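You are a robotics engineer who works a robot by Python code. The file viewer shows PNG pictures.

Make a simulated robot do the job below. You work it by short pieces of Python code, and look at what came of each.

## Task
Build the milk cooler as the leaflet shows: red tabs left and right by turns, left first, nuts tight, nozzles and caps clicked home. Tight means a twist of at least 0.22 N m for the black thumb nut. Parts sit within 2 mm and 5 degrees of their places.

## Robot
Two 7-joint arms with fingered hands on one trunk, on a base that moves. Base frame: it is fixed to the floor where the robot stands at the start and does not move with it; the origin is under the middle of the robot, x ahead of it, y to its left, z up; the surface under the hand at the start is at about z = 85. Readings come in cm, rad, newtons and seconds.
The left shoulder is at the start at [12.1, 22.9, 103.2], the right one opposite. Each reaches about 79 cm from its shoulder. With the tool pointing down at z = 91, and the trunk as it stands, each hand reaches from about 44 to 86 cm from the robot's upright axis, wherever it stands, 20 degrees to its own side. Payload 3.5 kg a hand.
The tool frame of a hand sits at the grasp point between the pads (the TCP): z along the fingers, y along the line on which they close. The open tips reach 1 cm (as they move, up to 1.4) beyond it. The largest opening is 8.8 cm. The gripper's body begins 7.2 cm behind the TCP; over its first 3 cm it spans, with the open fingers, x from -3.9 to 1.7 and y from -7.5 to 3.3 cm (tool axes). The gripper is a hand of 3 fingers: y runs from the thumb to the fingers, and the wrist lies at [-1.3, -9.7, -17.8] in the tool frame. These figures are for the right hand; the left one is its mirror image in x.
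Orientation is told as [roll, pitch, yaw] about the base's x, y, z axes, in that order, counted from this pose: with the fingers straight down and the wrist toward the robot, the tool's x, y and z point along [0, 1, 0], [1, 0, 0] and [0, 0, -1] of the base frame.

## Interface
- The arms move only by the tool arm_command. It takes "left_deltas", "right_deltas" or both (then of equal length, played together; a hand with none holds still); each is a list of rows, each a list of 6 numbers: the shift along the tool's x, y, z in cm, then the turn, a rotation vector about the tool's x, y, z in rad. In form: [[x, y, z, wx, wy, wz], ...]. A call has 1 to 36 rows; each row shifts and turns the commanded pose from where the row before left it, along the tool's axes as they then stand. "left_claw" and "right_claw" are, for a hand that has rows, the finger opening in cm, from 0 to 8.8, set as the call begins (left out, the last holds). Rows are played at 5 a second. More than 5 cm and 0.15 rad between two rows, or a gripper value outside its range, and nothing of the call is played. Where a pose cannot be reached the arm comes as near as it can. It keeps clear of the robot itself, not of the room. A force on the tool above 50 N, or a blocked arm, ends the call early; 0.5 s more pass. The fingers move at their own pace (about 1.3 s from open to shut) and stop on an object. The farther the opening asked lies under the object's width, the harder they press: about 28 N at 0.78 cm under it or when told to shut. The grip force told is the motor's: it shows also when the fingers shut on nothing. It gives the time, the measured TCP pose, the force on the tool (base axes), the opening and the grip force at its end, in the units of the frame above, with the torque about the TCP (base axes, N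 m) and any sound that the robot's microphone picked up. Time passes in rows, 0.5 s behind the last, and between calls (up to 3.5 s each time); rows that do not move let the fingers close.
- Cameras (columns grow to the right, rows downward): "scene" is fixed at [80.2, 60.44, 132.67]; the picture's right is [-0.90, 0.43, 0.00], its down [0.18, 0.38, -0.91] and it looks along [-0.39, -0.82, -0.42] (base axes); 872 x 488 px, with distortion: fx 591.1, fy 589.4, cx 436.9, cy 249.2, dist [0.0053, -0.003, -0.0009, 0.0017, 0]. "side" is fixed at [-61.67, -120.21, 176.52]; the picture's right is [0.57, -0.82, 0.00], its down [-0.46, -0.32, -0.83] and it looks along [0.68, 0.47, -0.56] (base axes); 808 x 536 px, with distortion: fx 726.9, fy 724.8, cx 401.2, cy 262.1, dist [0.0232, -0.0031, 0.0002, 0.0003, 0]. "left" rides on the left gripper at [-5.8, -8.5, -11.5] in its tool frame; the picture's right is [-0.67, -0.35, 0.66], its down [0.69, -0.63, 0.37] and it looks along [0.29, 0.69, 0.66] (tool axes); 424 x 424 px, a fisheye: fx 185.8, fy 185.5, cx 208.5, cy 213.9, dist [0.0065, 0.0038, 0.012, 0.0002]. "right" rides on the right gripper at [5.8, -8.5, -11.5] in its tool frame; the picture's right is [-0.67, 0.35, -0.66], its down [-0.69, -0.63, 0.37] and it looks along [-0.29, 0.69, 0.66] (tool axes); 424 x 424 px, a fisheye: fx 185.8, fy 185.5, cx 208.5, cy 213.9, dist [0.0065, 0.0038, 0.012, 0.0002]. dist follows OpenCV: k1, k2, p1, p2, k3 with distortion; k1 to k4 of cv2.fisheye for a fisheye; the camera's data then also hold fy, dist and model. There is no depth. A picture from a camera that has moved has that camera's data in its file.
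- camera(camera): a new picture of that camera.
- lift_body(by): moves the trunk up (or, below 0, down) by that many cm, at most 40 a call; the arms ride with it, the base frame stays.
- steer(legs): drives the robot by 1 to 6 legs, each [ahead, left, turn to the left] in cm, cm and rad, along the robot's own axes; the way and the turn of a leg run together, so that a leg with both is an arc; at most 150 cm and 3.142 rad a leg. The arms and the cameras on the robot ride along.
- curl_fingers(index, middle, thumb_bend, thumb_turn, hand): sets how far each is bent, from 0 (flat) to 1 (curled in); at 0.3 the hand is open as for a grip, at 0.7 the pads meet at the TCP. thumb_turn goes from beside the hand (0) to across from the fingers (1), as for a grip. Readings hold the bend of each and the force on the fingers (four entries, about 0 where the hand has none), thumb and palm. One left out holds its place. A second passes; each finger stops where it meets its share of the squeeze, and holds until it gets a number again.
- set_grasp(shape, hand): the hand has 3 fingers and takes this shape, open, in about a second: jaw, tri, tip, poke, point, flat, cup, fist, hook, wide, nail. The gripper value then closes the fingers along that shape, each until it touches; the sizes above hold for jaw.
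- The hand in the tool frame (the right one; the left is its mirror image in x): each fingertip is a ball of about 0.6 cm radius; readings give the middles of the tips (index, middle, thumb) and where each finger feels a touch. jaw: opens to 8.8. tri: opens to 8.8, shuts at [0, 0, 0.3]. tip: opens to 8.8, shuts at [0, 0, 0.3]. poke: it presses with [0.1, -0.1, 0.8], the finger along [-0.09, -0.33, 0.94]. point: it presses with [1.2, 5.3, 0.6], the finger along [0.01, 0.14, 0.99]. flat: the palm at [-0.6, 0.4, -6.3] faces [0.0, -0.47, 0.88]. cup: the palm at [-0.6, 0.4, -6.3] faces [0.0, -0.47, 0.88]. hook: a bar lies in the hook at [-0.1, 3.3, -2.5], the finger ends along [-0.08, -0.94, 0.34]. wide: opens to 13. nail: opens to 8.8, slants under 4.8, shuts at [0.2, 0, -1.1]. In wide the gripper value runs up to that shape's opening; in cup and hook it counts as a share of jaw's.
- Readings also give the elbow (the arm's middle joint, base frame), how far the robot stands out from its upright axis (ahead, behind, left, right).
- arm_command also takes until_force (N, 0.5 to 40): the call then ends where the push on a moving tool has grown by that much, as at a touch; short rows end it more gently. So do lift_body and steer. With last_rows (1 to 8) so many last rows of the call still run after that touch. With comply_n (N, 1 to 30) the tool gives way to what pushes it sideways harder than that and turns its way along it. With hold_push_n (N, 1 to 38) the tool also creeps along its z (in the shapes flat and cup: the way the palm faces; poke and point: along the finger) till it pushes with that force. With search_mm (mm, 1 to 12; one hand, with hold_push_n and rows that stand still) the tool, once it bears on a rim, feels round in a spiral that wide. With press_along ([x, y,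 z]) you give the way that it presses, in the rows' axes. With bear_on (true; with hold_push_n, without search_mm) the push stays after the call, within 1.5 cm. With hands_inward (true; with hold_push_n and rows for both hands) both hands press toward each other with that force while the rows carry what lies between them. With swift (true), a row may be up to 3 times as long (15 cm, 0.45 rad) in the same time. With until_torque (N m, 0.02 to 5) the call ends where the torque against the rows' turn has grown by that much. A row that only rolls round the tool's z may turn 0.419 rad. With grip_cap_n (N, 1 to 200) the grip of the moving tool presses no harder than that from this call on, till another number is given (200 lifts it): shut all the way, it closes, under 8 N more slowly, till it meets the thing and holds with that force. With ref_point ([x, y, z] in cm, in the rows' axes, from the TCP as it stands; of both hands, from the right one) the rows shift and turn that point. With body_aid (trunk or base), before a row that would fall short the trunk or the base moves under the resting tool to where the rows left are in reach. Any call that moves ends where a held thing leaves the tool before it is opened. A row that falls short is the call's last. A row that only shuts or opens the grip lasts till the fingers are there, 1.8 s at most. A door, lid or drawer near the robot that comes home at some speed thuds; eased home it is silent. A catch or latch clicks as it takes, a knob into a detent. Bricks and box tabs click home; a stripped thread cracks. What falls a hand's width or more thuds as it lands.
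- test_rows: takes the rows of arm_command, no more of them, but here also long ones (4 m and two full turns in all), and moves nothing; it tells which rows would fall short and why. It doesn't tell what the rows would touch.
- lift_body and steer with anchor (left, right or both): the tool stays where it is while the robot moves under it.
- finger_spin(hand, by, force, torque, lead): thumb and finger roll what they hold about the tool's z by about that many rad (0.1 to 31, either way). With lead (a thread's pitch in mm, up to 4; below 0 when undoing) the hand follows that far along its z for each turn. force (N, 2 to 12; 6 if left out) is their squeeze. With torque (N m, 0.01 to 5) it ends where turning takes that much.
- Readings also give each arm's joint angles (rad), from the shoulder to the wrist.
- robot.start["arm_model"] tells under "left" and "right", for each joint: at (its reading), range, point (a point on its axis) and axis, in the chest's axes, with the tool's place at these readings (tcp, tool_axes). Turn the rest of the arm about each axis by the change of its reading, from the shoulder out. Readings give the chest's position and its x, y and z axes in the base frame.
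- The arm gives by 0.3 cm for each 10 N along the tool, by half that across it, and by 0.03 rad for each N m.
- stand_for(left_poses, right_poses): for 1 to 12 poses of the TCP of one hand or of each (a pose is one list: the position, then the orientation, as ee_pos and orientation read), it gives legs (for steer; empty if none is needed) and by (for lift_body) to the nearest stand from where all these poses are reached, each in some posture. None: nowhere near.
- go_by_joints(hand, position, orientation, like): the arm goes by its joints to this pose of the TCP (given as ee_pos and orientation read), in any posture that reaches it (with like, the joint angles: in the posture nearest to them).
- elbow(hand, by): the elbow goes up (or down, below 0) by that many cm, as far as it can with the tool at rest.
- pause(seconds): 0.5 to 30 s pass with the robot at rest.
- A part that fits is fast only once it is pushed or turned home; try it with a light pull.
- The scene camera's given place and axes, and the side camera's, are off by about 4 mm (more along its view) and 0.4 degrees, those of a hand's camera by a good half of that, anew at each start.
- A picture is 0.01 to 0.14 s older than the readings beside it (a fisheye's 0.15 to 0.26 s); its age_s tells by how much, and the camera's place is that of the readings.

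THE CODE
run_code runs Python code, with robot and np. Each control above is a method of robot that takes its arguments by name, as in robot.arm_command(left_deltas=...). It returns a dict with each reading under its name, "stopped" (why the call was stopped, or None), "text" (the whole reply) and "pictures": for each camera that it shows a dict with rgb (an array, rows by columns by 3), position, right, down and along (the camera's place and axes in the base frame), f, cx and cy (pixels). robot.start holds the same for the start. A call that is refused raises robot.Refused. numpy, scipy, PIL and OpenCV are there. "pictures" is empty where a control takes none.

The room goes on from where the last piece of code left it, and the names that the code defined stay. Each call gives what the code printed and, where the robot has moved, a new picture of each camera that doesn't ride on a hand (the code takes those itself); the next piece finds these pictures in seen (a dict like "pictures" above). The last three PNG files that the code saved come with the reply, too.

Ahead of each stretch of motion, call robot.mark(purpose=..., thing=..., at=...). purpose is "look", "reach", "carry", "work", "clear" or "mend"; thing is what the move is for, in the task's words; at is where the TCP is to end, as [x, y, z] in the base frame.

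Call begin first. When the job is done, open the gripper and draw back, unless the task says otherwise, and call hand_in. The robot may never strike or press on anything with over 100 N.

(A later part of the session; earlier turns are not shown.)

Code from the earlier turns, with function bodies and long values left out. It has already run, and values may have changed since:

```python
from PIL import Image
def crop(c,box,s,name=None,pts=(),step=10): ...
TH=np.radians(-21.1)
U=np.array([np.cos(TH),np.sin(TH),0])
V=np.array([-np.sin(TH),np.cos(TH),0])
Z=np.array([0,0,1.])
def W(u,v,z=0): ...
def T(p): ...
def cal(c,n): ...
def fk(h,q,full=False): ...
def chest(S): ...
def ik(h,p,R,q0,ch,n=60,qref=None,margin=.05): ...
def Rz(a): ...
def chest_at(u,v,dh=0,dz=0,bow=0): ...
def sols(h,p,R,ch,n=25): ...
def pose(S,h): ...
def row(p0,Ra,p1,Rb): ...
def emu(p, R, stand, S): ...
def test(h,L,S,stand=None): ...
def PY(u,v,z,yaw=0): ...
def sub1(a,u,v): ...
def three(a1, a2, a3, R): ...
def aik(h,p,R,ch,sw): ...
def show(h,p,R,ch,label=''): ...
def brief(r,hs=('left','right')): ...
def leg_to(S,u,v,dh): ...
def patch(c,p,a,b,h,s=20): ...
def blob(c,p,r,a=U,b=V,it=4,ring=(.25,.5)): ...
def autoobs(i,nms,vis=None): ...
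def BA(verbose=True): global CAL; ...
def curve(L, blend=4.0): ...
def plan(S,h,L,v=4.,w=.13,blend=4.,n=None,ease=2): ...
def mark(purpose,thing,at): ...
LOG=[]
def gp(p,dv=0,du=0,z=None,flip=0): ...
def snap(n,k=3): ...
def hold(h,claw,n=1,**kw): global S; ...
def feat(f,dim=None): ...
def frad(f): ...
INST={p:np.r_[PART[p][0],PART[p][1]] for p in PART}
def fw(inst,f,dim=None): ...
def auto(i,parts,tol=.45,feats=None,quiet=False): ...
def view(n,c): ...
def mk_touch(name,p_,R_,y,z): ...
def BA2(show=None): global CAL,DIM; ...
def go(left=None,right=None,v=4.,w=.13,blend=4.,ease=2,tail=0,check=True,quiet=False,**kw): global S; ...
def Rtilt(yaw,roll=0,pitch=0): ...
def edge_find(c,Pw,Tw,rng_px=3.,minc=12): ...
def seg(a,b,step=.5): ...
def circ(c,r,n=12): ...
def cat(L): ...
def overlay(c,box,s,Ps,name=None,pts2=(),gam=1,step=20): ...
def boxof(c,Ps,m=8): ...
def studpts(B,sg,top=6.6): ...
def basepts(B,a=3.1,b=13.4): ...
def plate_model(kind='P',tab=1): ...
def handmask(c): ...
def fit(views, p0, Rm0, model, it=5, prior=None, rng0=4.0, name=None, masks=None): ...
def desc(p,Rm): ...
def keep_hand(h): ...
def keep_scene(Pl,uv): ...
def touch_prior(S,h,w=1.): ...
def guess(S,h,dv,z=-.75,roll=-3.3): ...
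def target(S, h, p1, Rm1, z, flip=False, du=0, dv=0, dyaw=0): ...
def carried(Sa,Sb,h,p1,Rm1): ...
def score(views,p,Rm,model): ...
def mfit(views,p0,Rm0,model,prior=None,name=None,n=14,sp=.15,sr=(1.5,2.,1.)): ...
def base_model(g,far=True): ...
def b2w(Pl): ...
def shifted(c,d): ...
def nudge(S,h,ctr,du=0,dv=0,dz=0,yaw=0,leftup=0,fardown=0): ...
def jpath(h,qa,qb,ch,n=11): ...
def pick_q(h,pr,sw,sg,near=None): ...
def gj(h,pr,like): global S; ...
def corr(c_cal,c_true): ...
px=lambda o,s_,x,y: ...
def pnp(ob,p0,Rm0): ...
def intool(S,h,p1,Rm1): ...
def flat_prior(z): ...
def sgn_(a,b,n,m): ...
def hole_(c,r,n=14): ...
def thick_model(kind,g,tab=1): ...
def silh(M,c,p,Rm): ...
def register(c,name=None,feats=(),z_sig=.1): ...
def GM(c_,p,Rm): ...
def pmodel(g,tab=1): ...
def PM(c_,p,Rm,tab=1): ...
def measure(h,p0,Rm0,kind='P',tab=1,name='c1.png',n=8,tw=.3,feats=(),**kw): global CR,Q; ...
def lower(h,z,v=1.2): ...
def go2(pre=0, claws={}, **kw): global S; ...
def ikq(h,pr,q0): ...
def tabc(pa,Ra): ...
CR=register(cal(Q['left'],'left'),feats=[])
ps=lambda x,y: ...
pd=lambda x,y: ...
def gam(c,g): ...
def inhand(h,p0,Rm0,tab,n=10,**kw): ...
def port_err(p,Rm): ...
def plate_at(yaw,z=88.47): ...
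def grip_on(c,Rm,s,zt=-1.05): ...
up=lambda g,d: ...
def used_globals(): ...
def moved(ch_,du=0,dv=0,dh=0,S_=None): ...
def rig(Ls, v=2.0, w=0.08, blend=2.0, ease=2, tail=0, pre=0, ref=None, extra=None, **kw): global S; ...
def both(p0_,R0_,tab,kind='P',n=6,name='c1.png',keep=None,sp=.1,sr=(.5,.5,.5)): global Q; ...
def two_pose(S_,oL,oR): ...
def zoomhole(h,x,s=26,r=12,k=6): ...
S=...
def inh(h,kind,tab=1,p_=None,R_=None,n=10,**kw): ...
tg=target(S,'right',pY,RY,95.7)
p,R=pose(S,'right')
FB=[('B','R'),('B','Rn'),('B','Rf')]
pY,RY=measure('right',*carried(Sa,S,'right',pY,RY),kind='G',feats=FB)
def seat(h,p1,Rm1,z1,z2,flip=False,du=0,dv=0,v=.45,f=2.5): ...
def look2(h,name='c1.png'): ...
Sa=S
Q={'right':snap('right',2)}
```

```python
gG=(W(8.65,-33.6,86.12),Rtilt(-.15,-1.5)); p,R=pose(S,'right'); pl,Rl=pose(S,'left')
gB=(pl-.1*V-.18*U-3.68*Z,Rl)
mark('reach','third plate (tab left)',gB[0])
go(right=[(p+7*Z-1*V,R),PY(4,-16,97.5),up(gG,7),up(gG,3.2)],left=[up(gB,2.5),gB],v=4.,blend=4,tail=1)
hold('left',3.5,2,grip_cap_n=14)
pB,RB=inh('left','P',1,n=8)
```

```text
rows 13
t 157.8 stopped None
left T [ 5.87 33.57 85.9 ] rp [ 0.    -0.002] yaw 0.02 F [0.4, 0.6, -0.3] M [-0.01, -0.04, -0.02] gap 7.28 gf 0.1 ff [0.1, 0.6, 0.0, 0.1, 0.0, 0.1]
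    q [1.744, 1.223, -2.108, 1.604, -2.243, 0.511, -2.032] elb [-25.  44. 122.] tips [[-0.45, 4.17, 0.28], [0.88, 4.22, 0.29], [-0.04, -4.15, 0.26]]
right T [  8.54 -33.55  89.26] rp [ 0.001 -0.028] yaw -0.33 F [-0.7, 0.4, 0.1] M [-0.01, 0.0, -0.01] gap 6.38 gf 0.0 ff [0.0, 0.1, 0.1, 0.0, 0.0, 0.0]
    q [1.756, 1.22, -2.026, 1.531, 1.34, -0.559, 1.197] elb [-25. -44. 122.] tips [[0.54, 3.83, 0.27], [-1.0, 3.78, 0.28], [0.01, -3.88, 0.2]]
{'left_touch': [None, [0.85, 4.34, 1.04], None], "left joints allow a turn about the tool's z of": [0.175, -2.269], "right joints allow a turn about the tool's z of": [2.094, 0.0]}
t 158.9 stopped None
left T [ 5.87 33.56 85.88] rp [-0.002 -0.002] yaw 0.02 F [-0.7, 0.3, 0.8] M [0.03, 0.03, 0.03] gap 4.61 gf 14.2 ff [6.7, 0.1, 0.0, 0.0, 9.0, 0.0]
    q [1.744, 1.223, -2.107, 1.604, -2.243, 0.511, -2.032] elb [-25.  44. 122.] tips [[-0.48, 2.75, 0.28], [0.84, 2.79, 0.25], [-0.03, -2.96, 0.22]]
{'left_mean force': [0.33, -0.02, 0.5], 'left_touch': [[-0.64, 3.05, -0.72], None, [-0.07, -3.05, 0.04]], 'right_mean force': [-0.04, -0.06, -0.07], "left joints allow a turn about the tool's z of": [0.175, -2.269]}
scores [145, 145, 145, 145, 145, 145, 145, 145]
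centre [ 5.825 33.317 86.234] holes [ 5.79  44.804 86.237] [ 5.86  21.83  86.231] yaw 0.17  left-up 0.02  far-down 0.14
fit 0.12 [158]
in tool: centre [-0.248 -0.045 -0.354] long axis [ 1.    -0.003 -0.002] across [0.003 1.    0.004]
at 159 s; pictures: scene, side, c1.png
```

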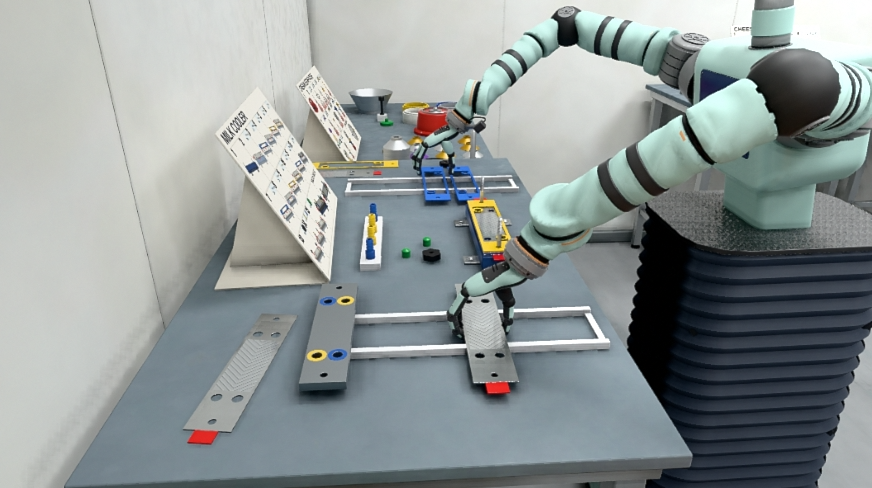

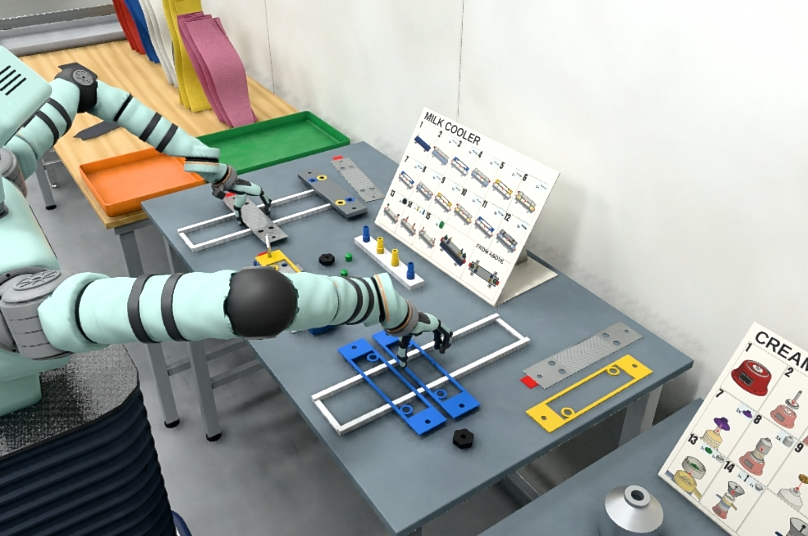

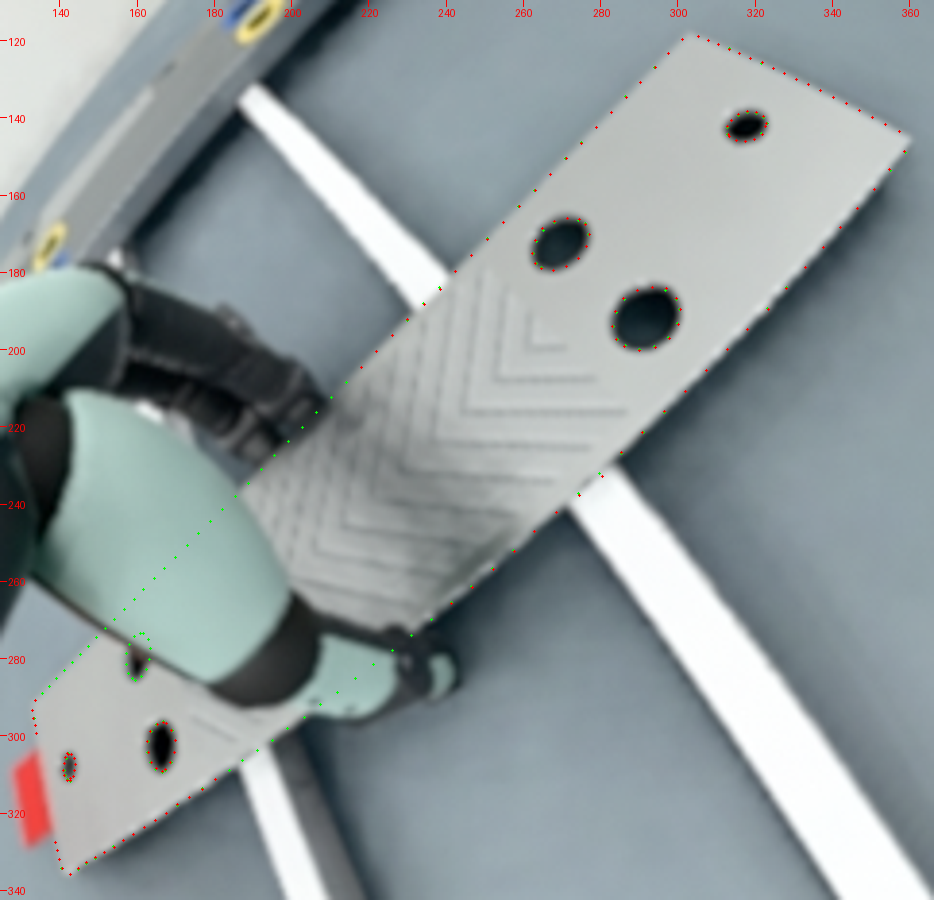

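```python
print({k:(T(np.r_[v[:3]]).round(2)) for k,v in INST.items()})
for r_ in LOG:
    if r_['time_s'] in (12.7,19.0,23.7,25.5,26.9,28.9,30.3,32.3,70.5,77.0) or 69<r_['time_s']<80:
        p,R=pose(r_,'left'); print(r_['time_s'],T(p).round(2),'A',(R.T@(INST['A'][:3]-p)).round(2),'C',(R.T@(INST['C'][:3]-p)).round(2),'C2',(R.T@(INST['C2'][:3]-p)).round(2),'St',(R.T@(np.r_[INST['St'][:2],p[2]+1]-p)).round(2),r_.get('left_mean force'),r_['left_moment'])
```

```text
{'A': array([-2.01, 34.04, 86.29]), 'B': array([ 5.98, 33.4 , 86.29]), 'C': array([15.81, 30.69, 86.29]), 'D': array([38.47, 38.76, 85.23]), 'E': array([ 37.04, -46.39,  85.22]), 'T': array([27.55, 33.39, 87.32]), 'G1': array([  0.7 , -33.54,  86.42]), 'G2': array([  8.52, -33.77,  86.42]), 'G3': array([ 16.28, -33.55,  86.42]), 'Y1': array([ -7.02, -33.22,  86.42]), 'Y2': array([ 30.45, -54.26,  85.28]), 'Ch': array([15.67, 30.71, 86.28]), 'C2': array([16.29, 31.1 , 86.29]), 'St': array([ 0.05, -0.09, 94.65])}
12.7 [15.57 31.2  86.64] A [  3.13 -17.53   0.29] C [-0.51  0.23  0.35] C2 [-0.1   0.71  0.35] St [-31.03 -16.03  -0.99] [-0.04, 0.37, 0.05] [0.01, 0.03, 0.02]
19.0 [16.19 31.57 85.95] A [  1.62 -18.3   -0.37] C [-0.89 -0.34 -0.34] C2 [-0.46  0.12 -0.34] St [-32.38 -14.65  -0.92] [0.2, -0.24, 0.74] [-0.01, 0.07, 0.0]
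23.7 [ 0.05  0.62 95.88] A [33.43 -0.83  9.74] C [29.79 16.89  8.47] C2 [30.2  17.37  8.44] St [-0.71 -0.09 -1.  ] None [0.02, -0.01, -0.01]
25.5 [-0.02  0.57 93.79] A [33.65 -0.91  6.89] C [30.01 16.8   5.55] C2 [30.42 17.29  5.5 ] St [-0.68 -0.03 -0.99] None [-0.03, 0.03, -0.01]
26.9 [ 0.05  0.46 94.36] A [33.93 -1.12  6.71] C [29.91 16.54  7.7 ] C2 [30.31 17.03  7.7 ] St [-0.59  0.02 -0.98] None [0.0, -0.01, 0.01]
28.9 [ 0.08  0.32 92.37] A [34.12 -1.08  3.63] C [30.17 16.59  4.64] C2 [30.56 17.08  4.63] St [-0.48 -0.01 -0.97] [-0.26, -0.27, -2.09] [-0.04, 0.0, -0.01]
30.3 [ 0.01  0.37 91.68] A [33.78 -1.2   4.96] C [29.86 16.48  5.91] C2 [30.26 16.97  5.93] St [-0.47  0.08 -0.99] None [-0.02, 0.03, 0.03]
32.3 [-0.01  0.51 89.12] A [33.66 -0.9   1.68] C [29.69 16.77  2.59] C2 [30.09 17.26  2.6 ] St [-0.63  0.08 -0.98] None [0.0, 0.02, 0.03]
69.2 [-2.09 33.85 86.08] A [-0.19 -0.08 -0.21] C [  3.67 -17.8   -0.21] C2 [  3.27 -18.29  -0.21] St [33.99 -1.16 -0.97] None [-0.02, -0.01, -0.01]
70.5 [-2.1  33.85 86.05] A [-0.19 -0.1  -0.24] C [  3.68 -17.81  -0.2 ] C2 [  3.28 -18.3   -0.2 ] St [33.99 -1.17 -0.96] [0.01, 0.11, 0.07] [0.0, -0.02, 0.02]
77.0 [-0.04  0.24 96.34] A [33.87 -1.02  9.96] C [30.22 16.73  9.27] C2 [30.63 17.22  9.24] St [-0.34  0.04 -1.  ] [0.96, 3.61, 1.3] [-0.09, 0.05, -0.03]
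79.1 [-0.18  3.85 92.47] A [30.2   2.37  5.94] C [24.94 19.52  3.27] C2 [25.3  20.04  3.19] St [-3.94 -0.35 -0.97] None [0.0, -0.01, 0.0]
at 159 s; pictures: none, as the robot has not moved
```

```python
mark('carry','third plate (tab left)',W(0,0,95.5))
go(left=[up(pose(S,'left'),4)],v=1.,ease=2,tail=2)
pB,RB=inh('left','P',1,n=12,sr=(3,2,1.5))
```

```text
rows 7
t 160.9 stopped None
left T [ 5.8  33.38 89.84] rp [-0.002 -0.001] yaw 0.02 F [-0.2, -0.6, -3.1] M [0.01, 0.05, -0.01] gap 4.23 gf 13.6 ff [11.9, 2.9, 0.1, 0.0, 14.4, 0.0]
    q [1.854, 1.272, -2.138, 1.651, -2.114, 0.557, -2.164] elb [-26.  45. 124.] tips [[-0.64, 2.75, 0.34], [0.84, 2.32, 0.25], [0.02, -2.9, 0.21]]
{'left_mean force': [0.41, -0.3, -2.49], 'left_touch': [[-0.57, 3.03, -0.92], [0.88, 3.01, -0.75], [0.0, -2.76, -0.51]], 'right_mean force': [-0.33, 0.24, 0.18], "left joints allow a turn about the tool's z of": [0.175, -2.443]}
scores [106, 106, 106, 106, 106, 106, 106, 106, 68, 64, 55, 55]
centre [ 5.893 33.45  90.588] holes [ 6.42  44.897 89.791] [ 5.366 22.003 91.386] yaw -2.64  left-up -3.98  far-down -3.22
fit 0.27 [153]
in tool: centre [ 0.071  0.09  -0.748] long axis [0.997 0.046 0.067] across [-0.042  0.998 -0.055]
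at 161 s; pictures: scene, side, c1.png
```

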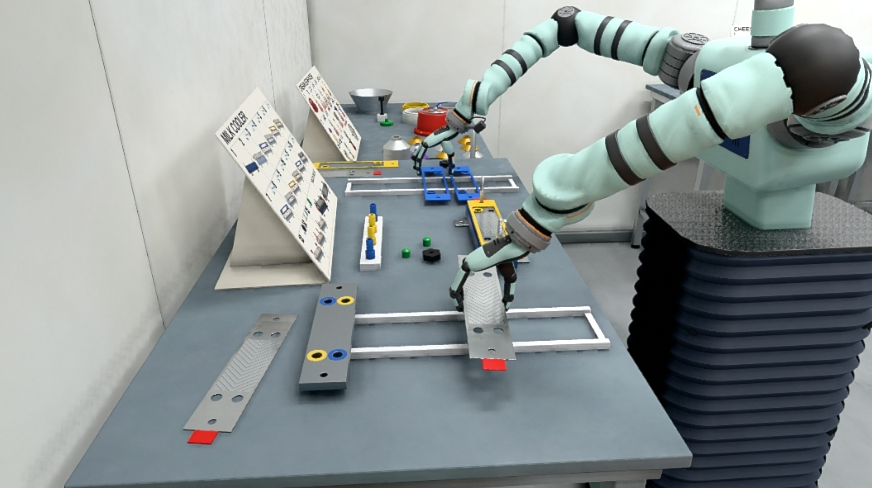

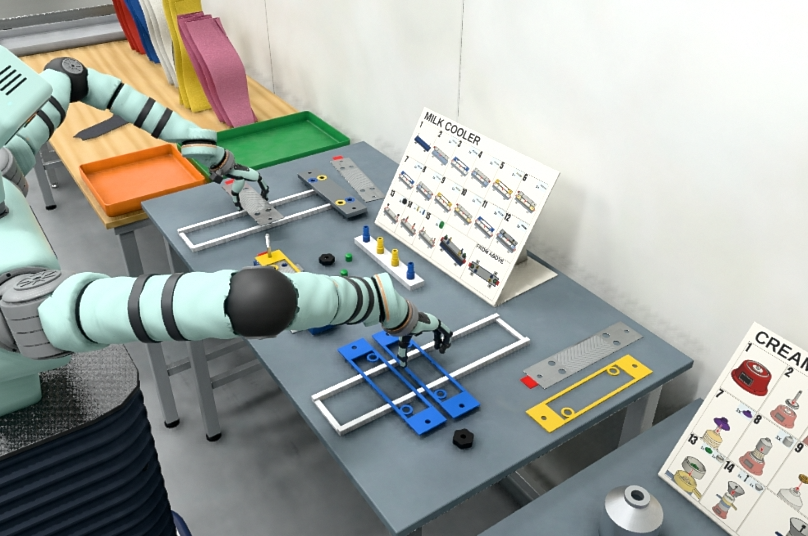

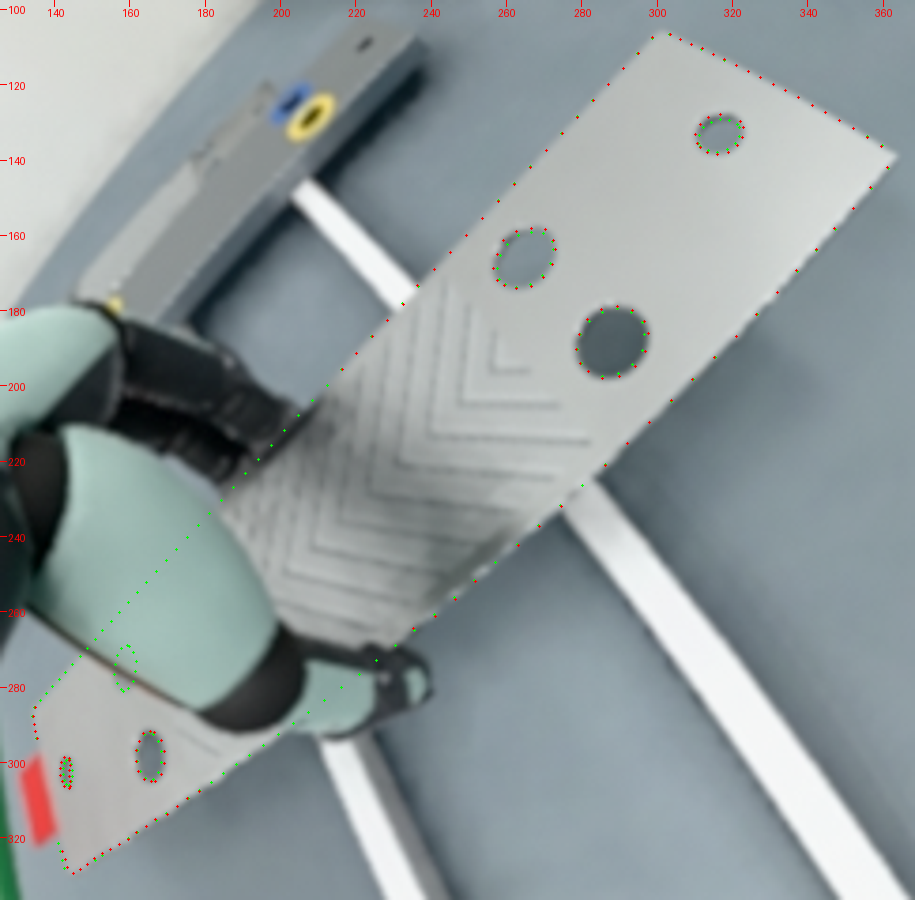

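```python
pB,RB=inh('left','P',1,p_=pB,R_=RB,n=8,sr=(2,1.5,1.))
```

```text
scores [106, 106, 106, 106, 106, 106, 106, 106]
centre [ 5.895 33.451 90.587] holes [ 6.424 44.897 89.786] [ 5.365 22.004 91.387] yaw -2.65  left-up -4.00  far-down -3.22
fit 0.27 [153]
in tool: centre [ 0.072  0.092 -0.747] long axis [0.997 0.046 0.068] across [-0.043  0.998 -0.055]
at 161 s; pictures: c1.png
```

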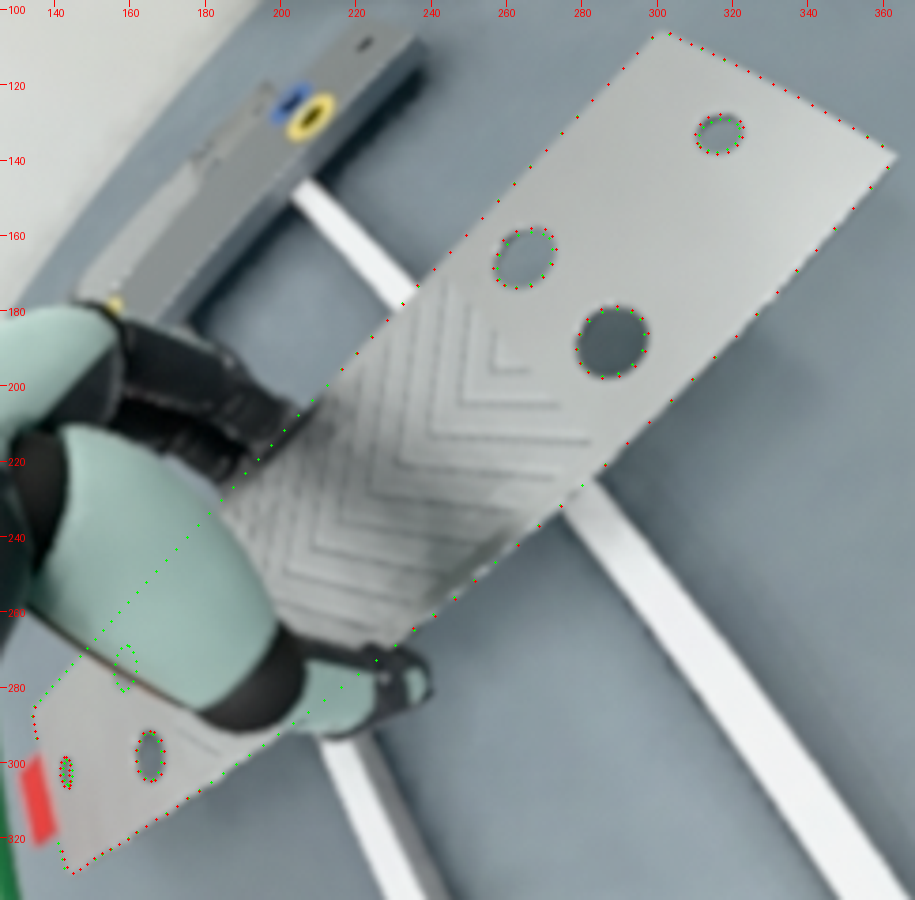

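```python
S=robot.pause(seconds=1.0); LOG.append(S); brief(S,['left'])
pB,RB=inh('left','P',1,p_=pB,R_=RB,n=14,sp=.25,sr=(2,1.5,1.))
```

```text
t 161.9 stopped None
left T [ 5.81 33.39 89.83] rp [-0.002 -0.001] yaw 0.02 F [-0.2, 0.0, -2.2] M [0.0, 0.0, -0.02] gap 4.23 gf 14.0 ff [12.0, 3.0, 0.0, 0.0, 14.5, 0.1]
    q [1.854, 1.272, -2.138, 1.651, -2.114, 0.557, -2.164] elb [-26.  45. 124.] tips [[-0.5, 2.75, 0.27], [0.84, 2.32, 0.25], [-0.13, -2.87, 0.16]]
{'left_mean force': [0.02, 0.19, -2.46], 'left_touch': [[-0.55, 3.01, -0.94], [0.87, 3.11, -0.83], [-0.12, -2.84, -0.46]], 'right_mean force': [-0.09, 0.05, 0.0]}
scores [110, 110, 110, 110, 110, 110, 110, 110, 110, 110, 110, 68, 60, 51]
centre [ 5.924 33.36  90.542] holes [ 6.142 44.837 90.127] [ 5.705 21.883 90.957] yaw -1.09  left-up -2.07  far-down -3.44
fit 0.25 [156]
in tool: centre [-0.032  0.115 -0.712] long axis [0.999 0.019 0.034] across [-0.017  0.998 -0.059]
at 162 s; pictures: scene, side, c1.png
```

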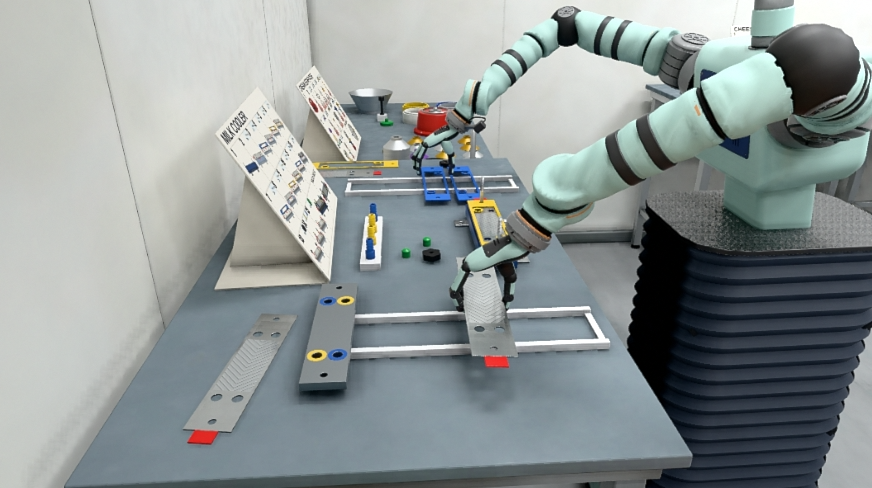

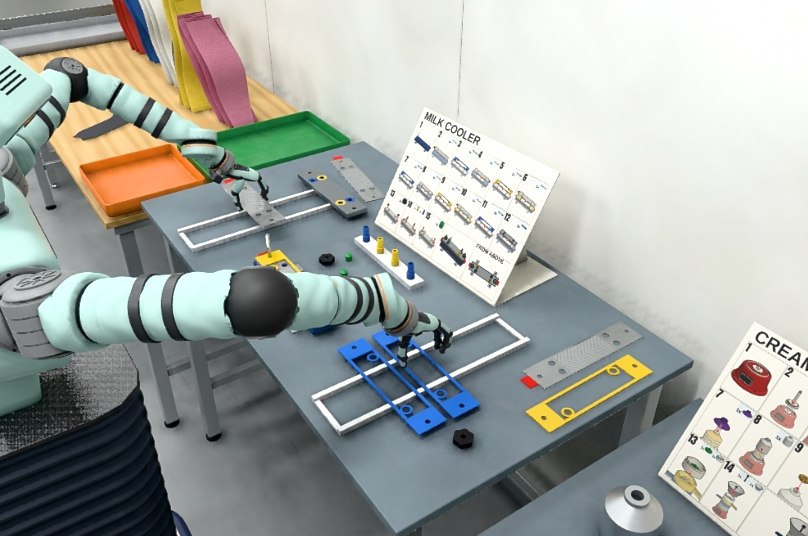

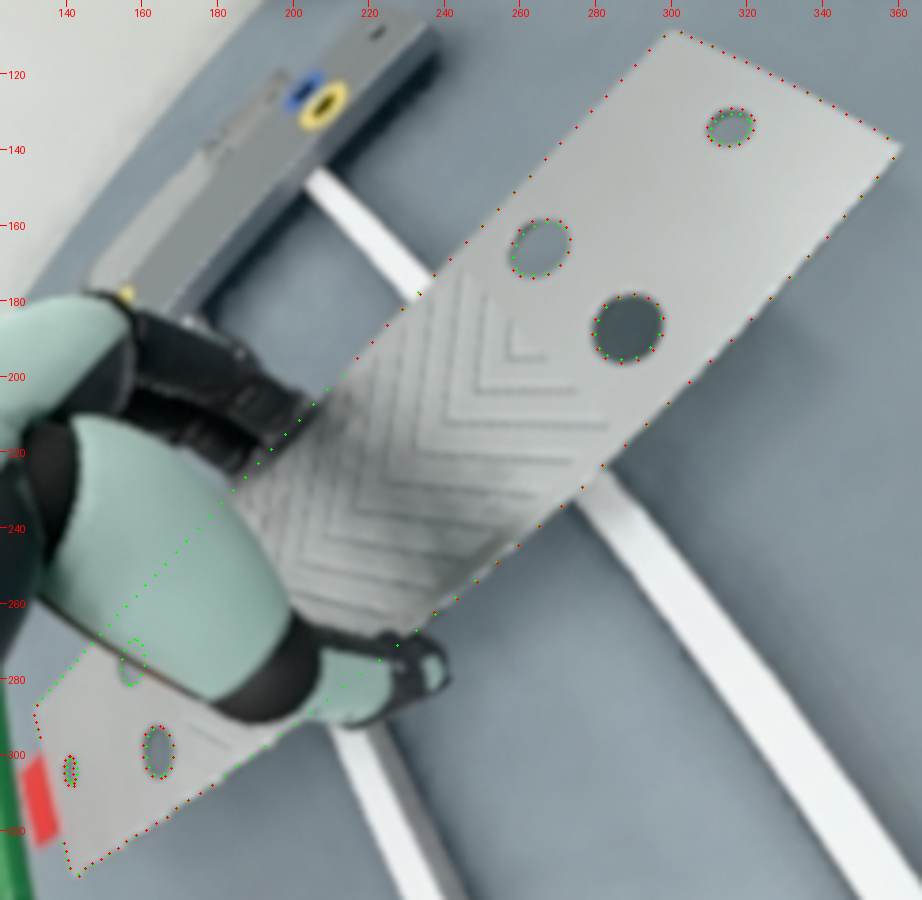

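```python
Sa=S; tg=target(S,'left',pB,RB,95.8); print(T(tg[0])); p,R=pose(S,'left')
mark('carry','third plate (tab left)',tg[0])
go(left=[(p+6.5*Z-1*U-3*V,tg[1]),up(tg,1.6),tg],v=2.5,blend=3,ease=3,tail=4)
FL=[('G1','L'),('G2','L')]
pB,RB=measure('left',*carried(Sa,S,'left',pB,RB),kind='P',tab=1,n=10); intool(S,'left',pB,RB)
```

```text
[-0.11  -0.036 95.097]
rows 19
t 167.3 stopped None
left T [-0.19 -0.16 95.08] rp [0.039 0.061] yaw 0.7 F [0.4, 0.5, -1.4] M [0.0, 0.03, 0.02] gap 4.16 gf 14.2 ff [11.1, 3.1, 0.0, 0.0, 14.5, 0.0]
    q [2.135, 0.553, -1.965, 1.684, -2.119, 1.148, -1.751] elb [-18.  24. 129.] tips [[-0.5, 2.75, 0.27], [0.84, 2.32, 0.25], [0.14, -2.85, 0.28]]
{'left_mean force': [0.1, 0.05, -2.34], 'left_touch': [[-0.59, 2.98, -0.98], [1.08, 3.02, -0.95], [0.14, -2.83, -0.44]], 'right_mean force': [-0.06, 0.08, 0.05], "left joints allow a turn about the tool's z of": [0.873, -1.396]}
camera shift u,v,z -0.034 -0.096 0.087 rot mrad [ 0.1  0.9 -1.3] 48 0
scores [102, 102, 102, 102, 102, 102, 102, 102, 102, 82]
centre [-0.014 -0.193 95.791] holes [ 0.292 11.289 95.691] [ -0.32  -11.675  95.89 ] yaw -1.53  left-up -0.50  far-down -0.54
fit 0.21 [148]
hole errors [array([ 0.23, -0.11]), array([-0.35, -0.1 ])]
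in tool: centre [-0.009  0.127 -0.721] long axis [0.998 0.039 0.045] across [-0.036  0.997 -0.072]
at 167 s; pictures: scene, side, c1.png
```

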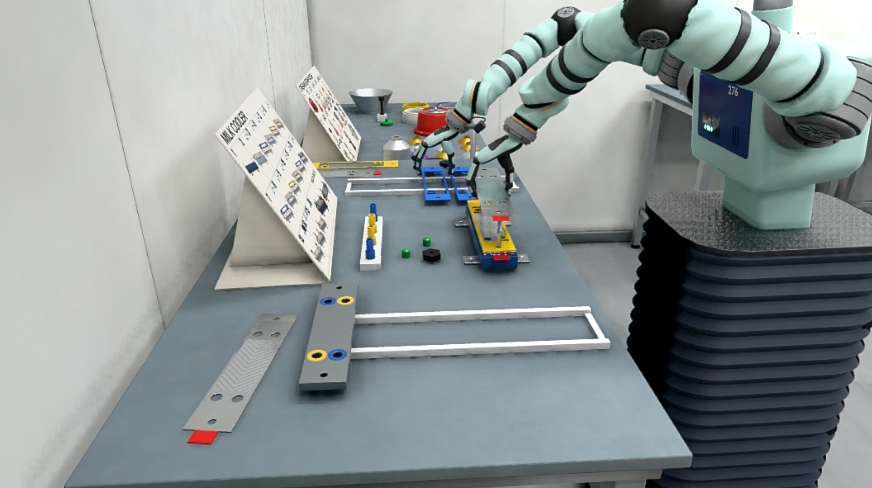

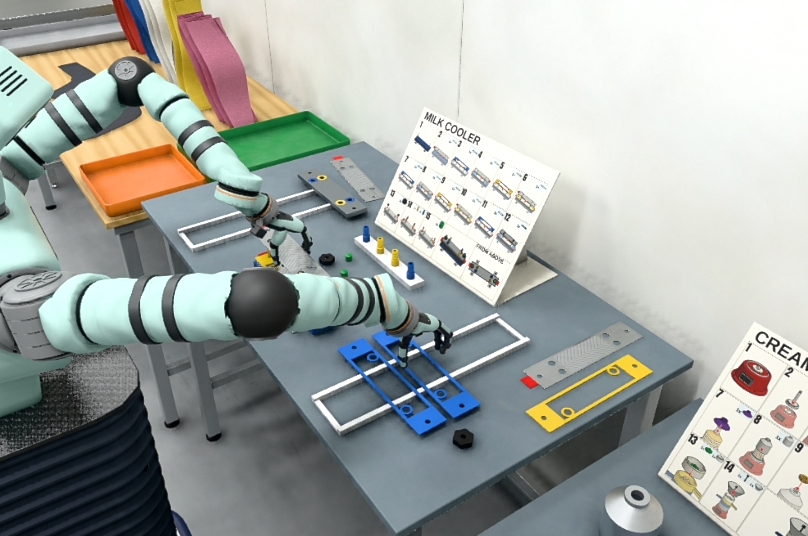

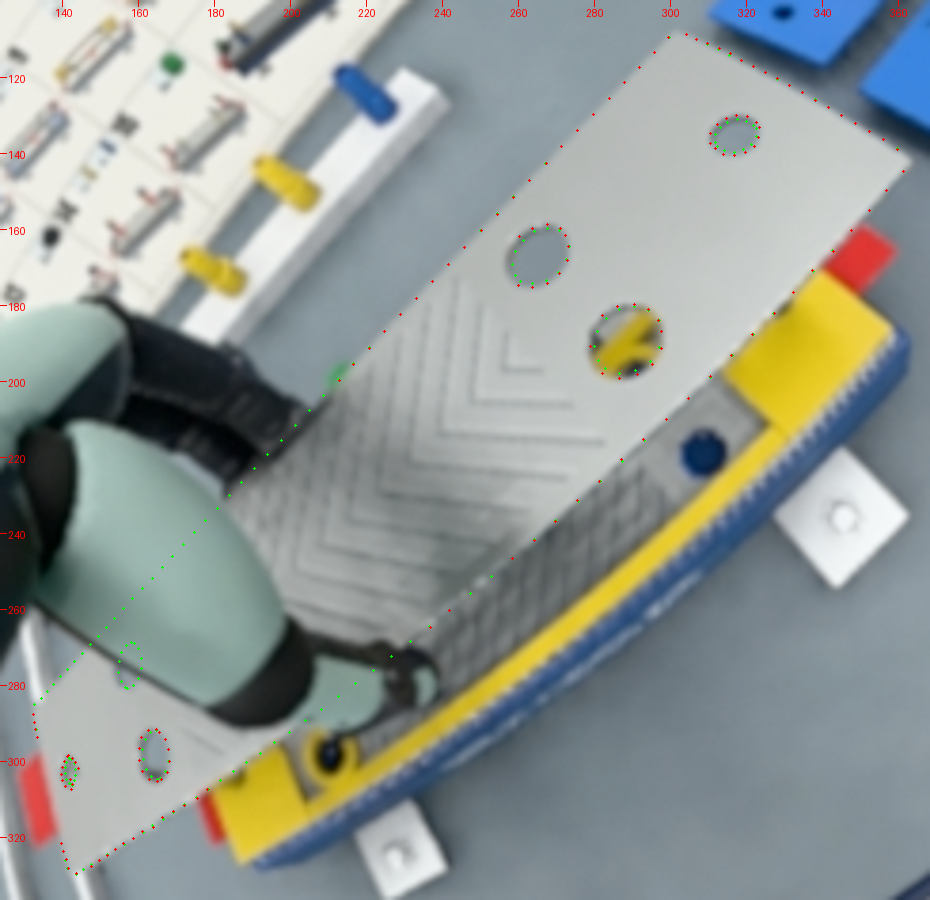

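```python
Sa=S; tg=target(S,'left',pB,RB,95.25); d_=CR['position']-cal(Q['left'],'left')['position']
go(left=[tg],v=.3,w=.012,ease=1,tail=3)
pB,RB=measure('left',*carried(Sa,S,'left',pB-d_,RB),kind='P',tab=1,n=8,sr=(1,1,.7)); intool(S,'left',pB,RB); look2('left','c2.png')
```

```text
rows 4
t 168.8 stopped None
left T [ 0.    0.19 94.59] rp [0.052 0.071] yaw 2.08 F [0.2, -0.4, -2.4] M [-0.04, 0.04, 0.0] gap 4.13 gf 14.0 ff [12.0, 3.0, 0.1, 0.0, 15.0, 0.0]
    q [2.129, 0.538, -1.97, 1.665, -2.105, 1.162, -1.756] elb [-18.  23. 128.] tips [[-0.62, 2.71, 0.3], [0.84, 2.32, 0.25], [0.0, -2.92, 0.3]]
{'left_mean force': [0.29, 0.32, -2.31], 'left_touch': [[-0.52, 3.03, -1.03], [1.05, 2.95, -0.93], [-0.01, -2.85, -0.46]], 'right_mean force': [-0.04, -0.11, -0.32], "left joints allow a turn about the tool's z of": [0.873, -1.396]}
camera shift u,v,z -0.003 0.001 0.057 rot mrad [-0.3 -0.  -0.7] 48 0
scores [111, 111, 111, 111, 111, 111, 111, 111]
centre [ 0.114 -0.068 95.338] holes [ 0.038 11.418 95.272] [  0.191 -11.554  95.404] yaw 0.38  left-up -0.33  far-down 0.05
fit 0.21 [152]
hole errors [array([-0.03,  0.02]), array([0.16, 0.02])]
in tool: centre [-0.226  0.051 -0.766] long axis [0.998 0.03  0.056] across [-0.026  0.997 -0.071]
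at 169 s; pictures: scene, side, c1.png, c2.png
```

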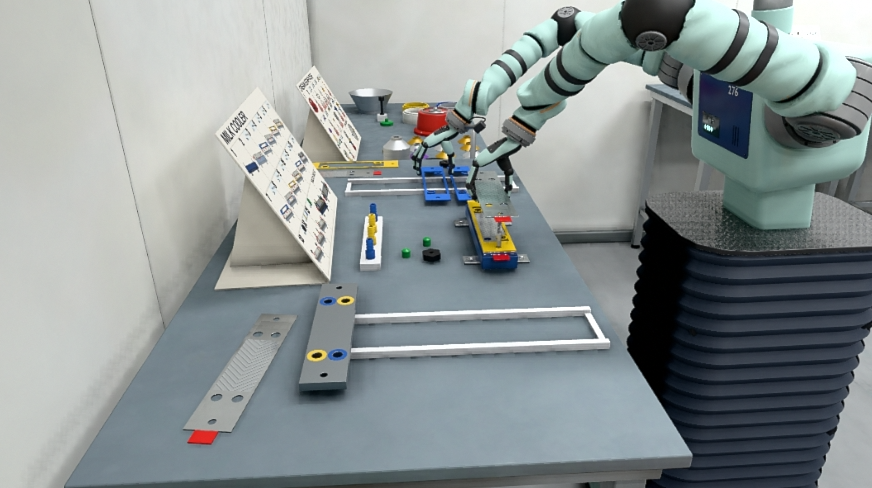

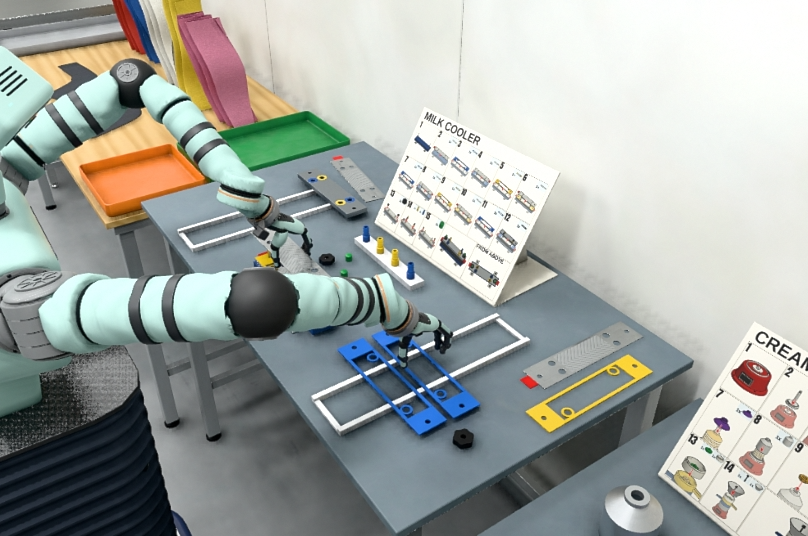

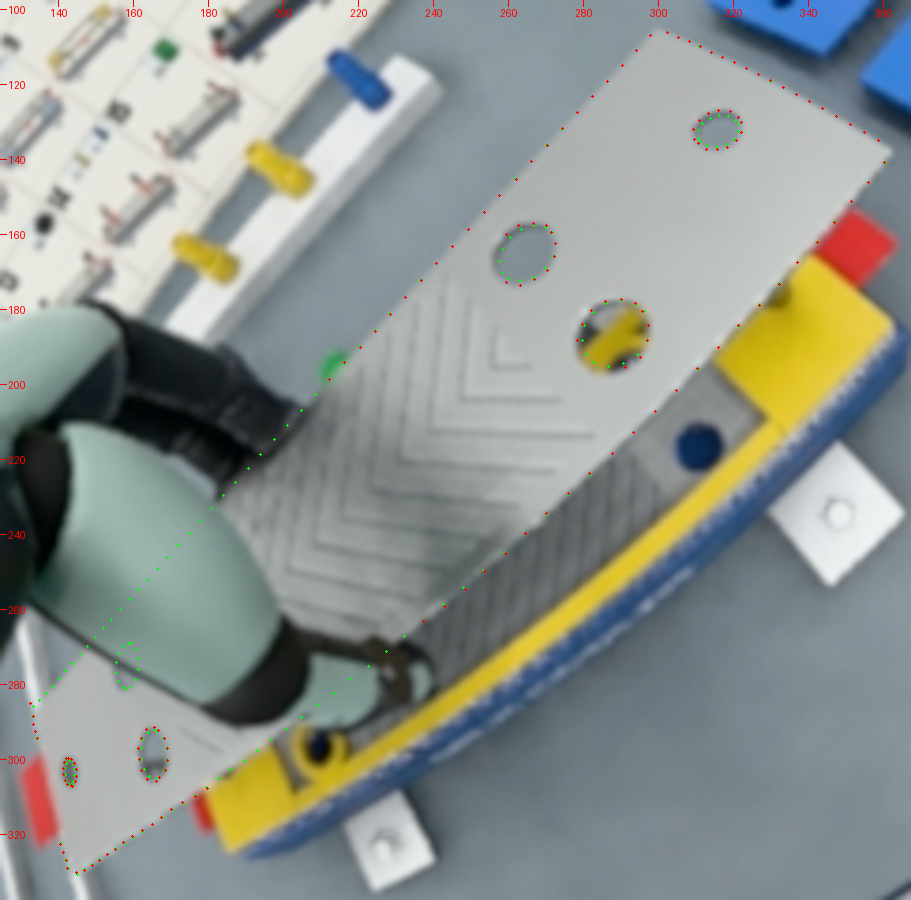

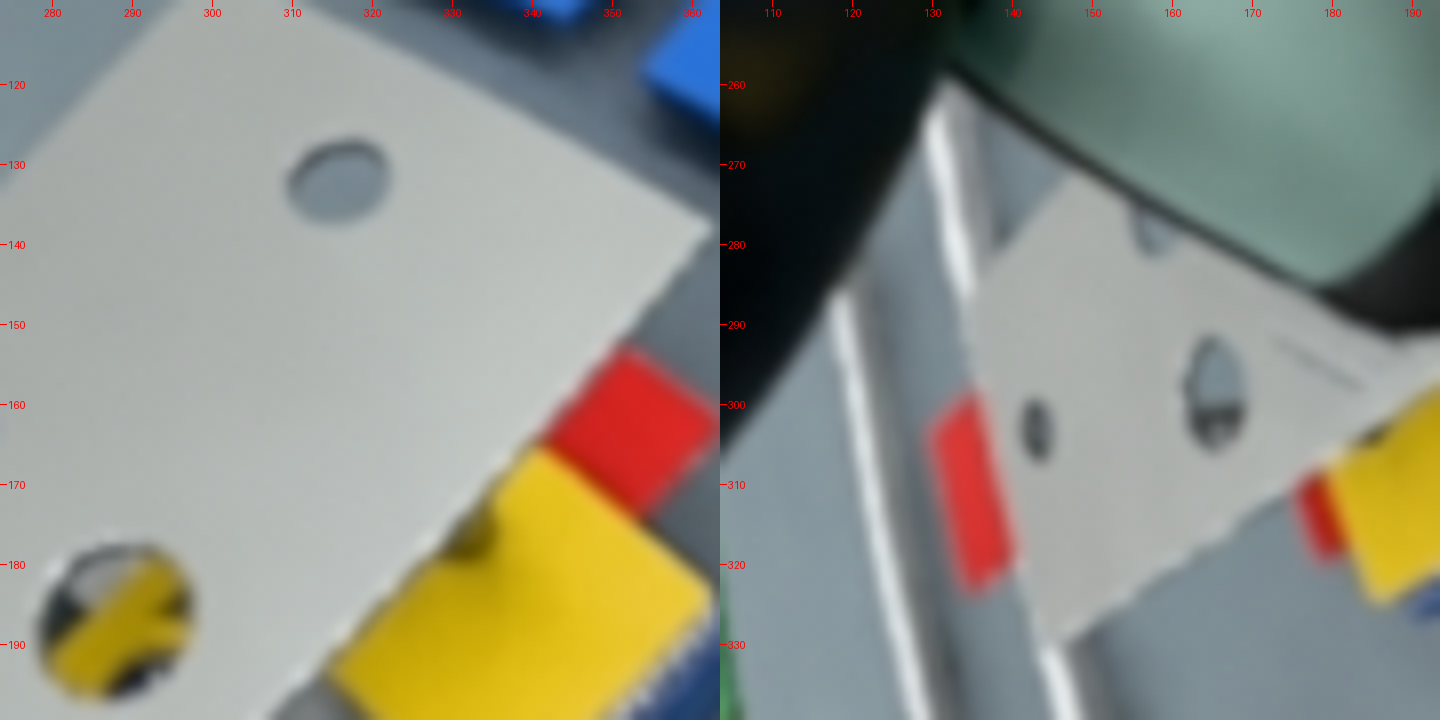

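```python
Sa=S; seat('left',pB,RB,95.2,94.0,v=.3); look2('left')
```

```text
rows 6
t 170.4 stopped None
left T [-0.25 -0.15 93.23] rp [0.051 0.072] yaw 2.08 F [0.0, 0.4, -2.8] M [-0.03, 0.01, 0.02] gap 4.13 gf 14.6 ff [11.8, 3.1, 0.0, 0.1, 14.8, 0.1]
    q [2.107, 0.52, -1.979, 1.662, -2.133, 1.154, -1.723] elb [-18.  23. 127.] tips [[-0.62, 2.71, 0.3], [0.84, 2.32, 0.25], [0.0, -2.92, 0.3]]
{'left_touch': [[-0.57, 3.04, -0.96], [0.93, 3.07, -0.82], [0.01, -2.82, -0.52]], "left joints allow a turn about the tool's z of": [0.873, -1.396]}
at 170 s; pictures: scene, side, c1.png
```

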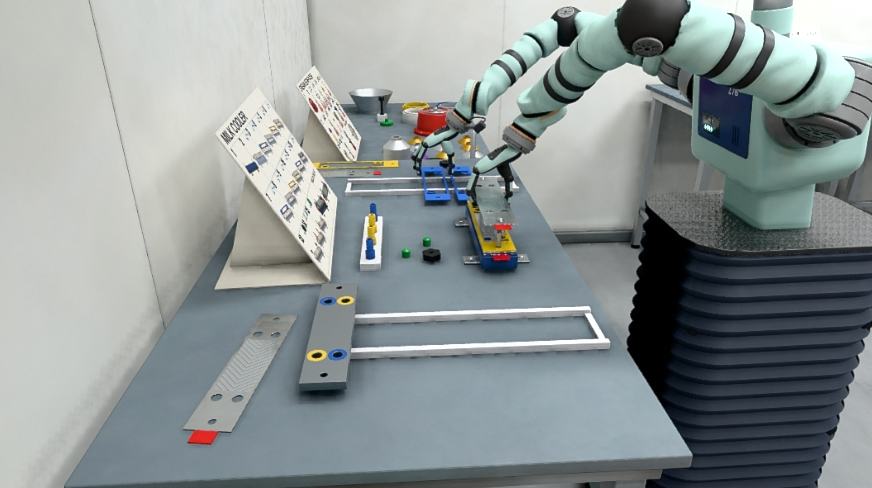

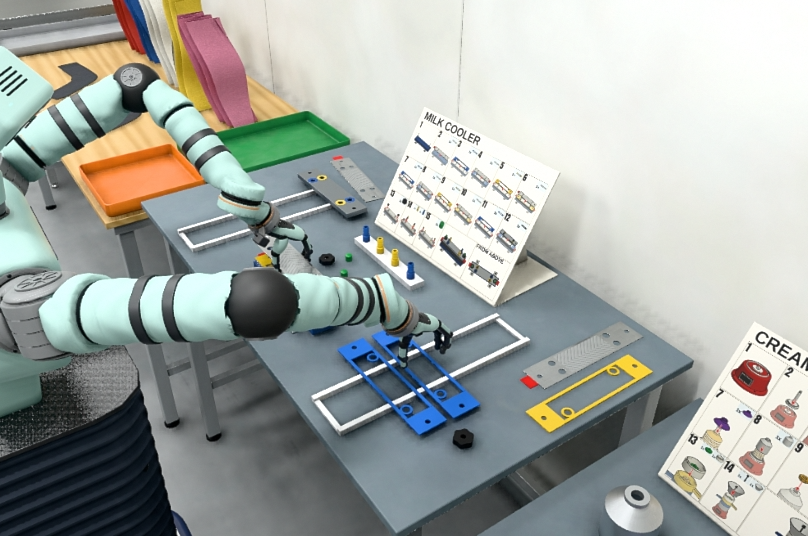

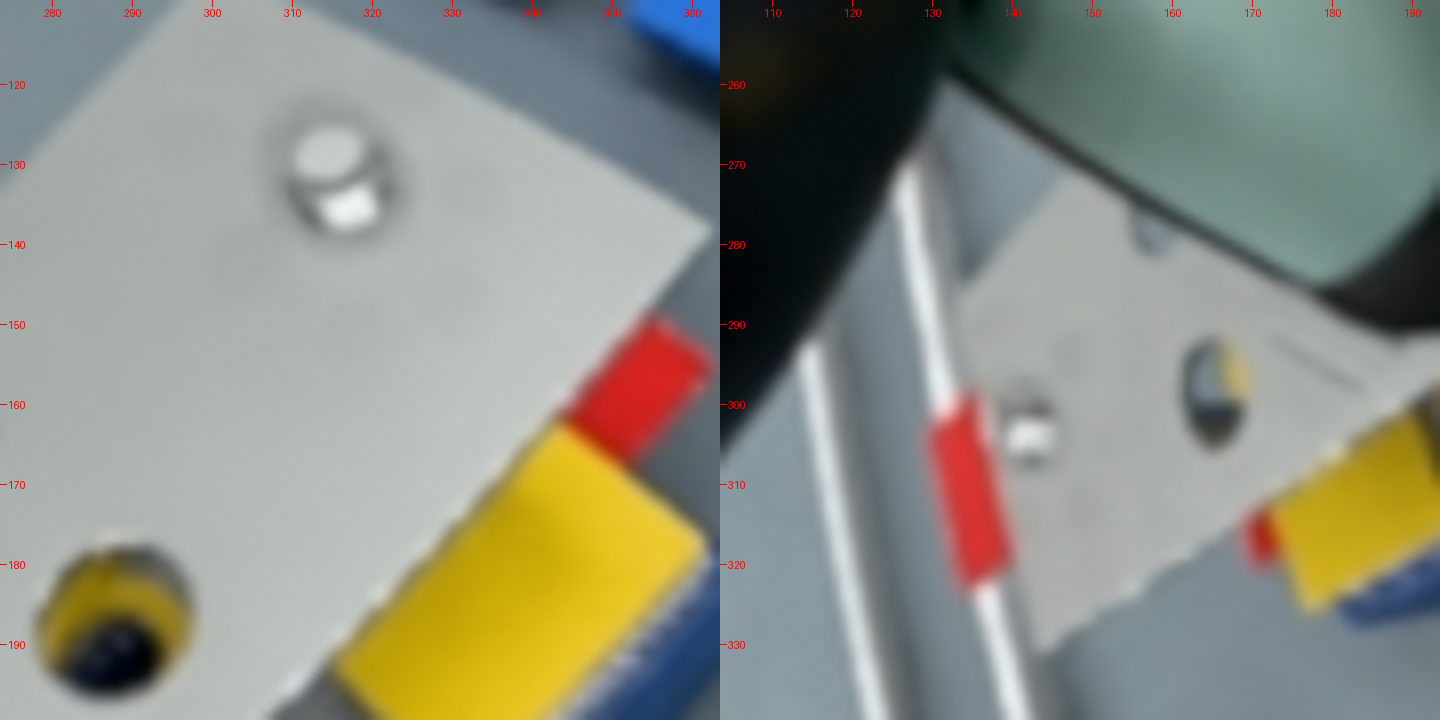

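```python
mark('carry','third plate (tab left)',W(0,0,90.25))
lower('left',90.25)
mark('clear','third plate (tab left)',W(-2,30,99))
hold('left',7.0,1)
Q={'left':snap('left',2)}; Image.fromarray(Q['left']['rgb']).resize((900,900),Image.BICUBIC).save('c2.png')
c=cal(snap('right',3),'right'); p_,R_=W(8.52,-33.77,86.42),Rz(TH)
pG,RG=mfit([(c,1,keep_hand('right'))],p_,R_,GM(c,p_,R_),flat_prior(86.42),'c1.png',n=6,sp=.15,sr=(.1,.1,.5)); intool(S,'right',pG,RG)
p_,R_=W(1.2,-33.54,86.42),Rz(TH)
pG1,RG1=mfit([(c,1,None)],p_,R_,GM(c,p_,R_),flat_prior(86.42),'c3.png',n=16,sp=.25,sr=(.1,.1,2))
```

```text
rows 4
t 172.0 stopped None
left T [-0.15  0.07 90.23] rp [0.053 0.071] yaw 1.96 F [-0.3, -0.3, -2.1] M [0.02, 0.02, 0.02] gap 4.13 gf 14.3 ff [11.8, 3.1, 0.0, 0.0, 14.8, 0.1]
    q [2.053, 0.487, -2.002, 1.642, -2.19, 1.129, -1.667] elb [-17.  22. 125.] tips [[-0.62, 2.71, 0.3], [0.84, 2.32, 0.25], [0.0, -2.92, 0.3]]
{'left_touch': [[-0.58, 3.0, -1.01], [1.12, 2.97, -0.88], [0.04, -2.78, -0.44]], "left joints allow a turn about the tool's z of": [0.873, -1.571]}
t 173.5 stopped None
left T [-0.14  0.08 90.27] rp [0.053 0.071] yaw 1.96 F [0.7, -0.1, 0.0] M [0.01, 0.01, 0.03] gap 7.19 gf 0.0 ff [0.1, 0.0, 0.0, 0.0, 0.0, 0.1]
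    q [2.053, 0.487, -2.002, 1.641, -2.189, 1.129, -1.67] elb [-17.  22. 125.] tips [[-0.6, 4.04, 0.29], [0.93, 4.16, 0.34], [0.03, -4.17, 0.31]]
{'left_mean force': [0.15, -0.11, -1.24], 'right_mean force': [0.06, 0.12, 0.03], "left joints allow a turn about the tool's z of": [0.873, -1.571]}
scores [79, 79, 79, 79, 79, 46]
centre [  8.426 -33.756  86.37 ] holes [  8.488 -22.269  86.391] [  8.364 -45.242  86.348] yaw -0.31  left-up 0.11  far-down -0.02
fit 0.06 [82]
in tool: centre [-0.165 -0.236  2.985] long axis [ 1.    -0.    -0.001] across [0.    1.    0.028]
scores [133, 133, 133, 133, 133, 133, 133, 133, 133, 133, 133, 67, 55, 53, 48, 37]
centre [  1.206 -33.49   86.361] holes [  1.025 -22.004  86.369] [  1.387 -44.975  86.353] yaw 0.90  left-up 0.04  far-down -0.12
fit 0.08 [138]
at 174 s; pictures: scene, side, c2.png, c1.png, c3.png
```

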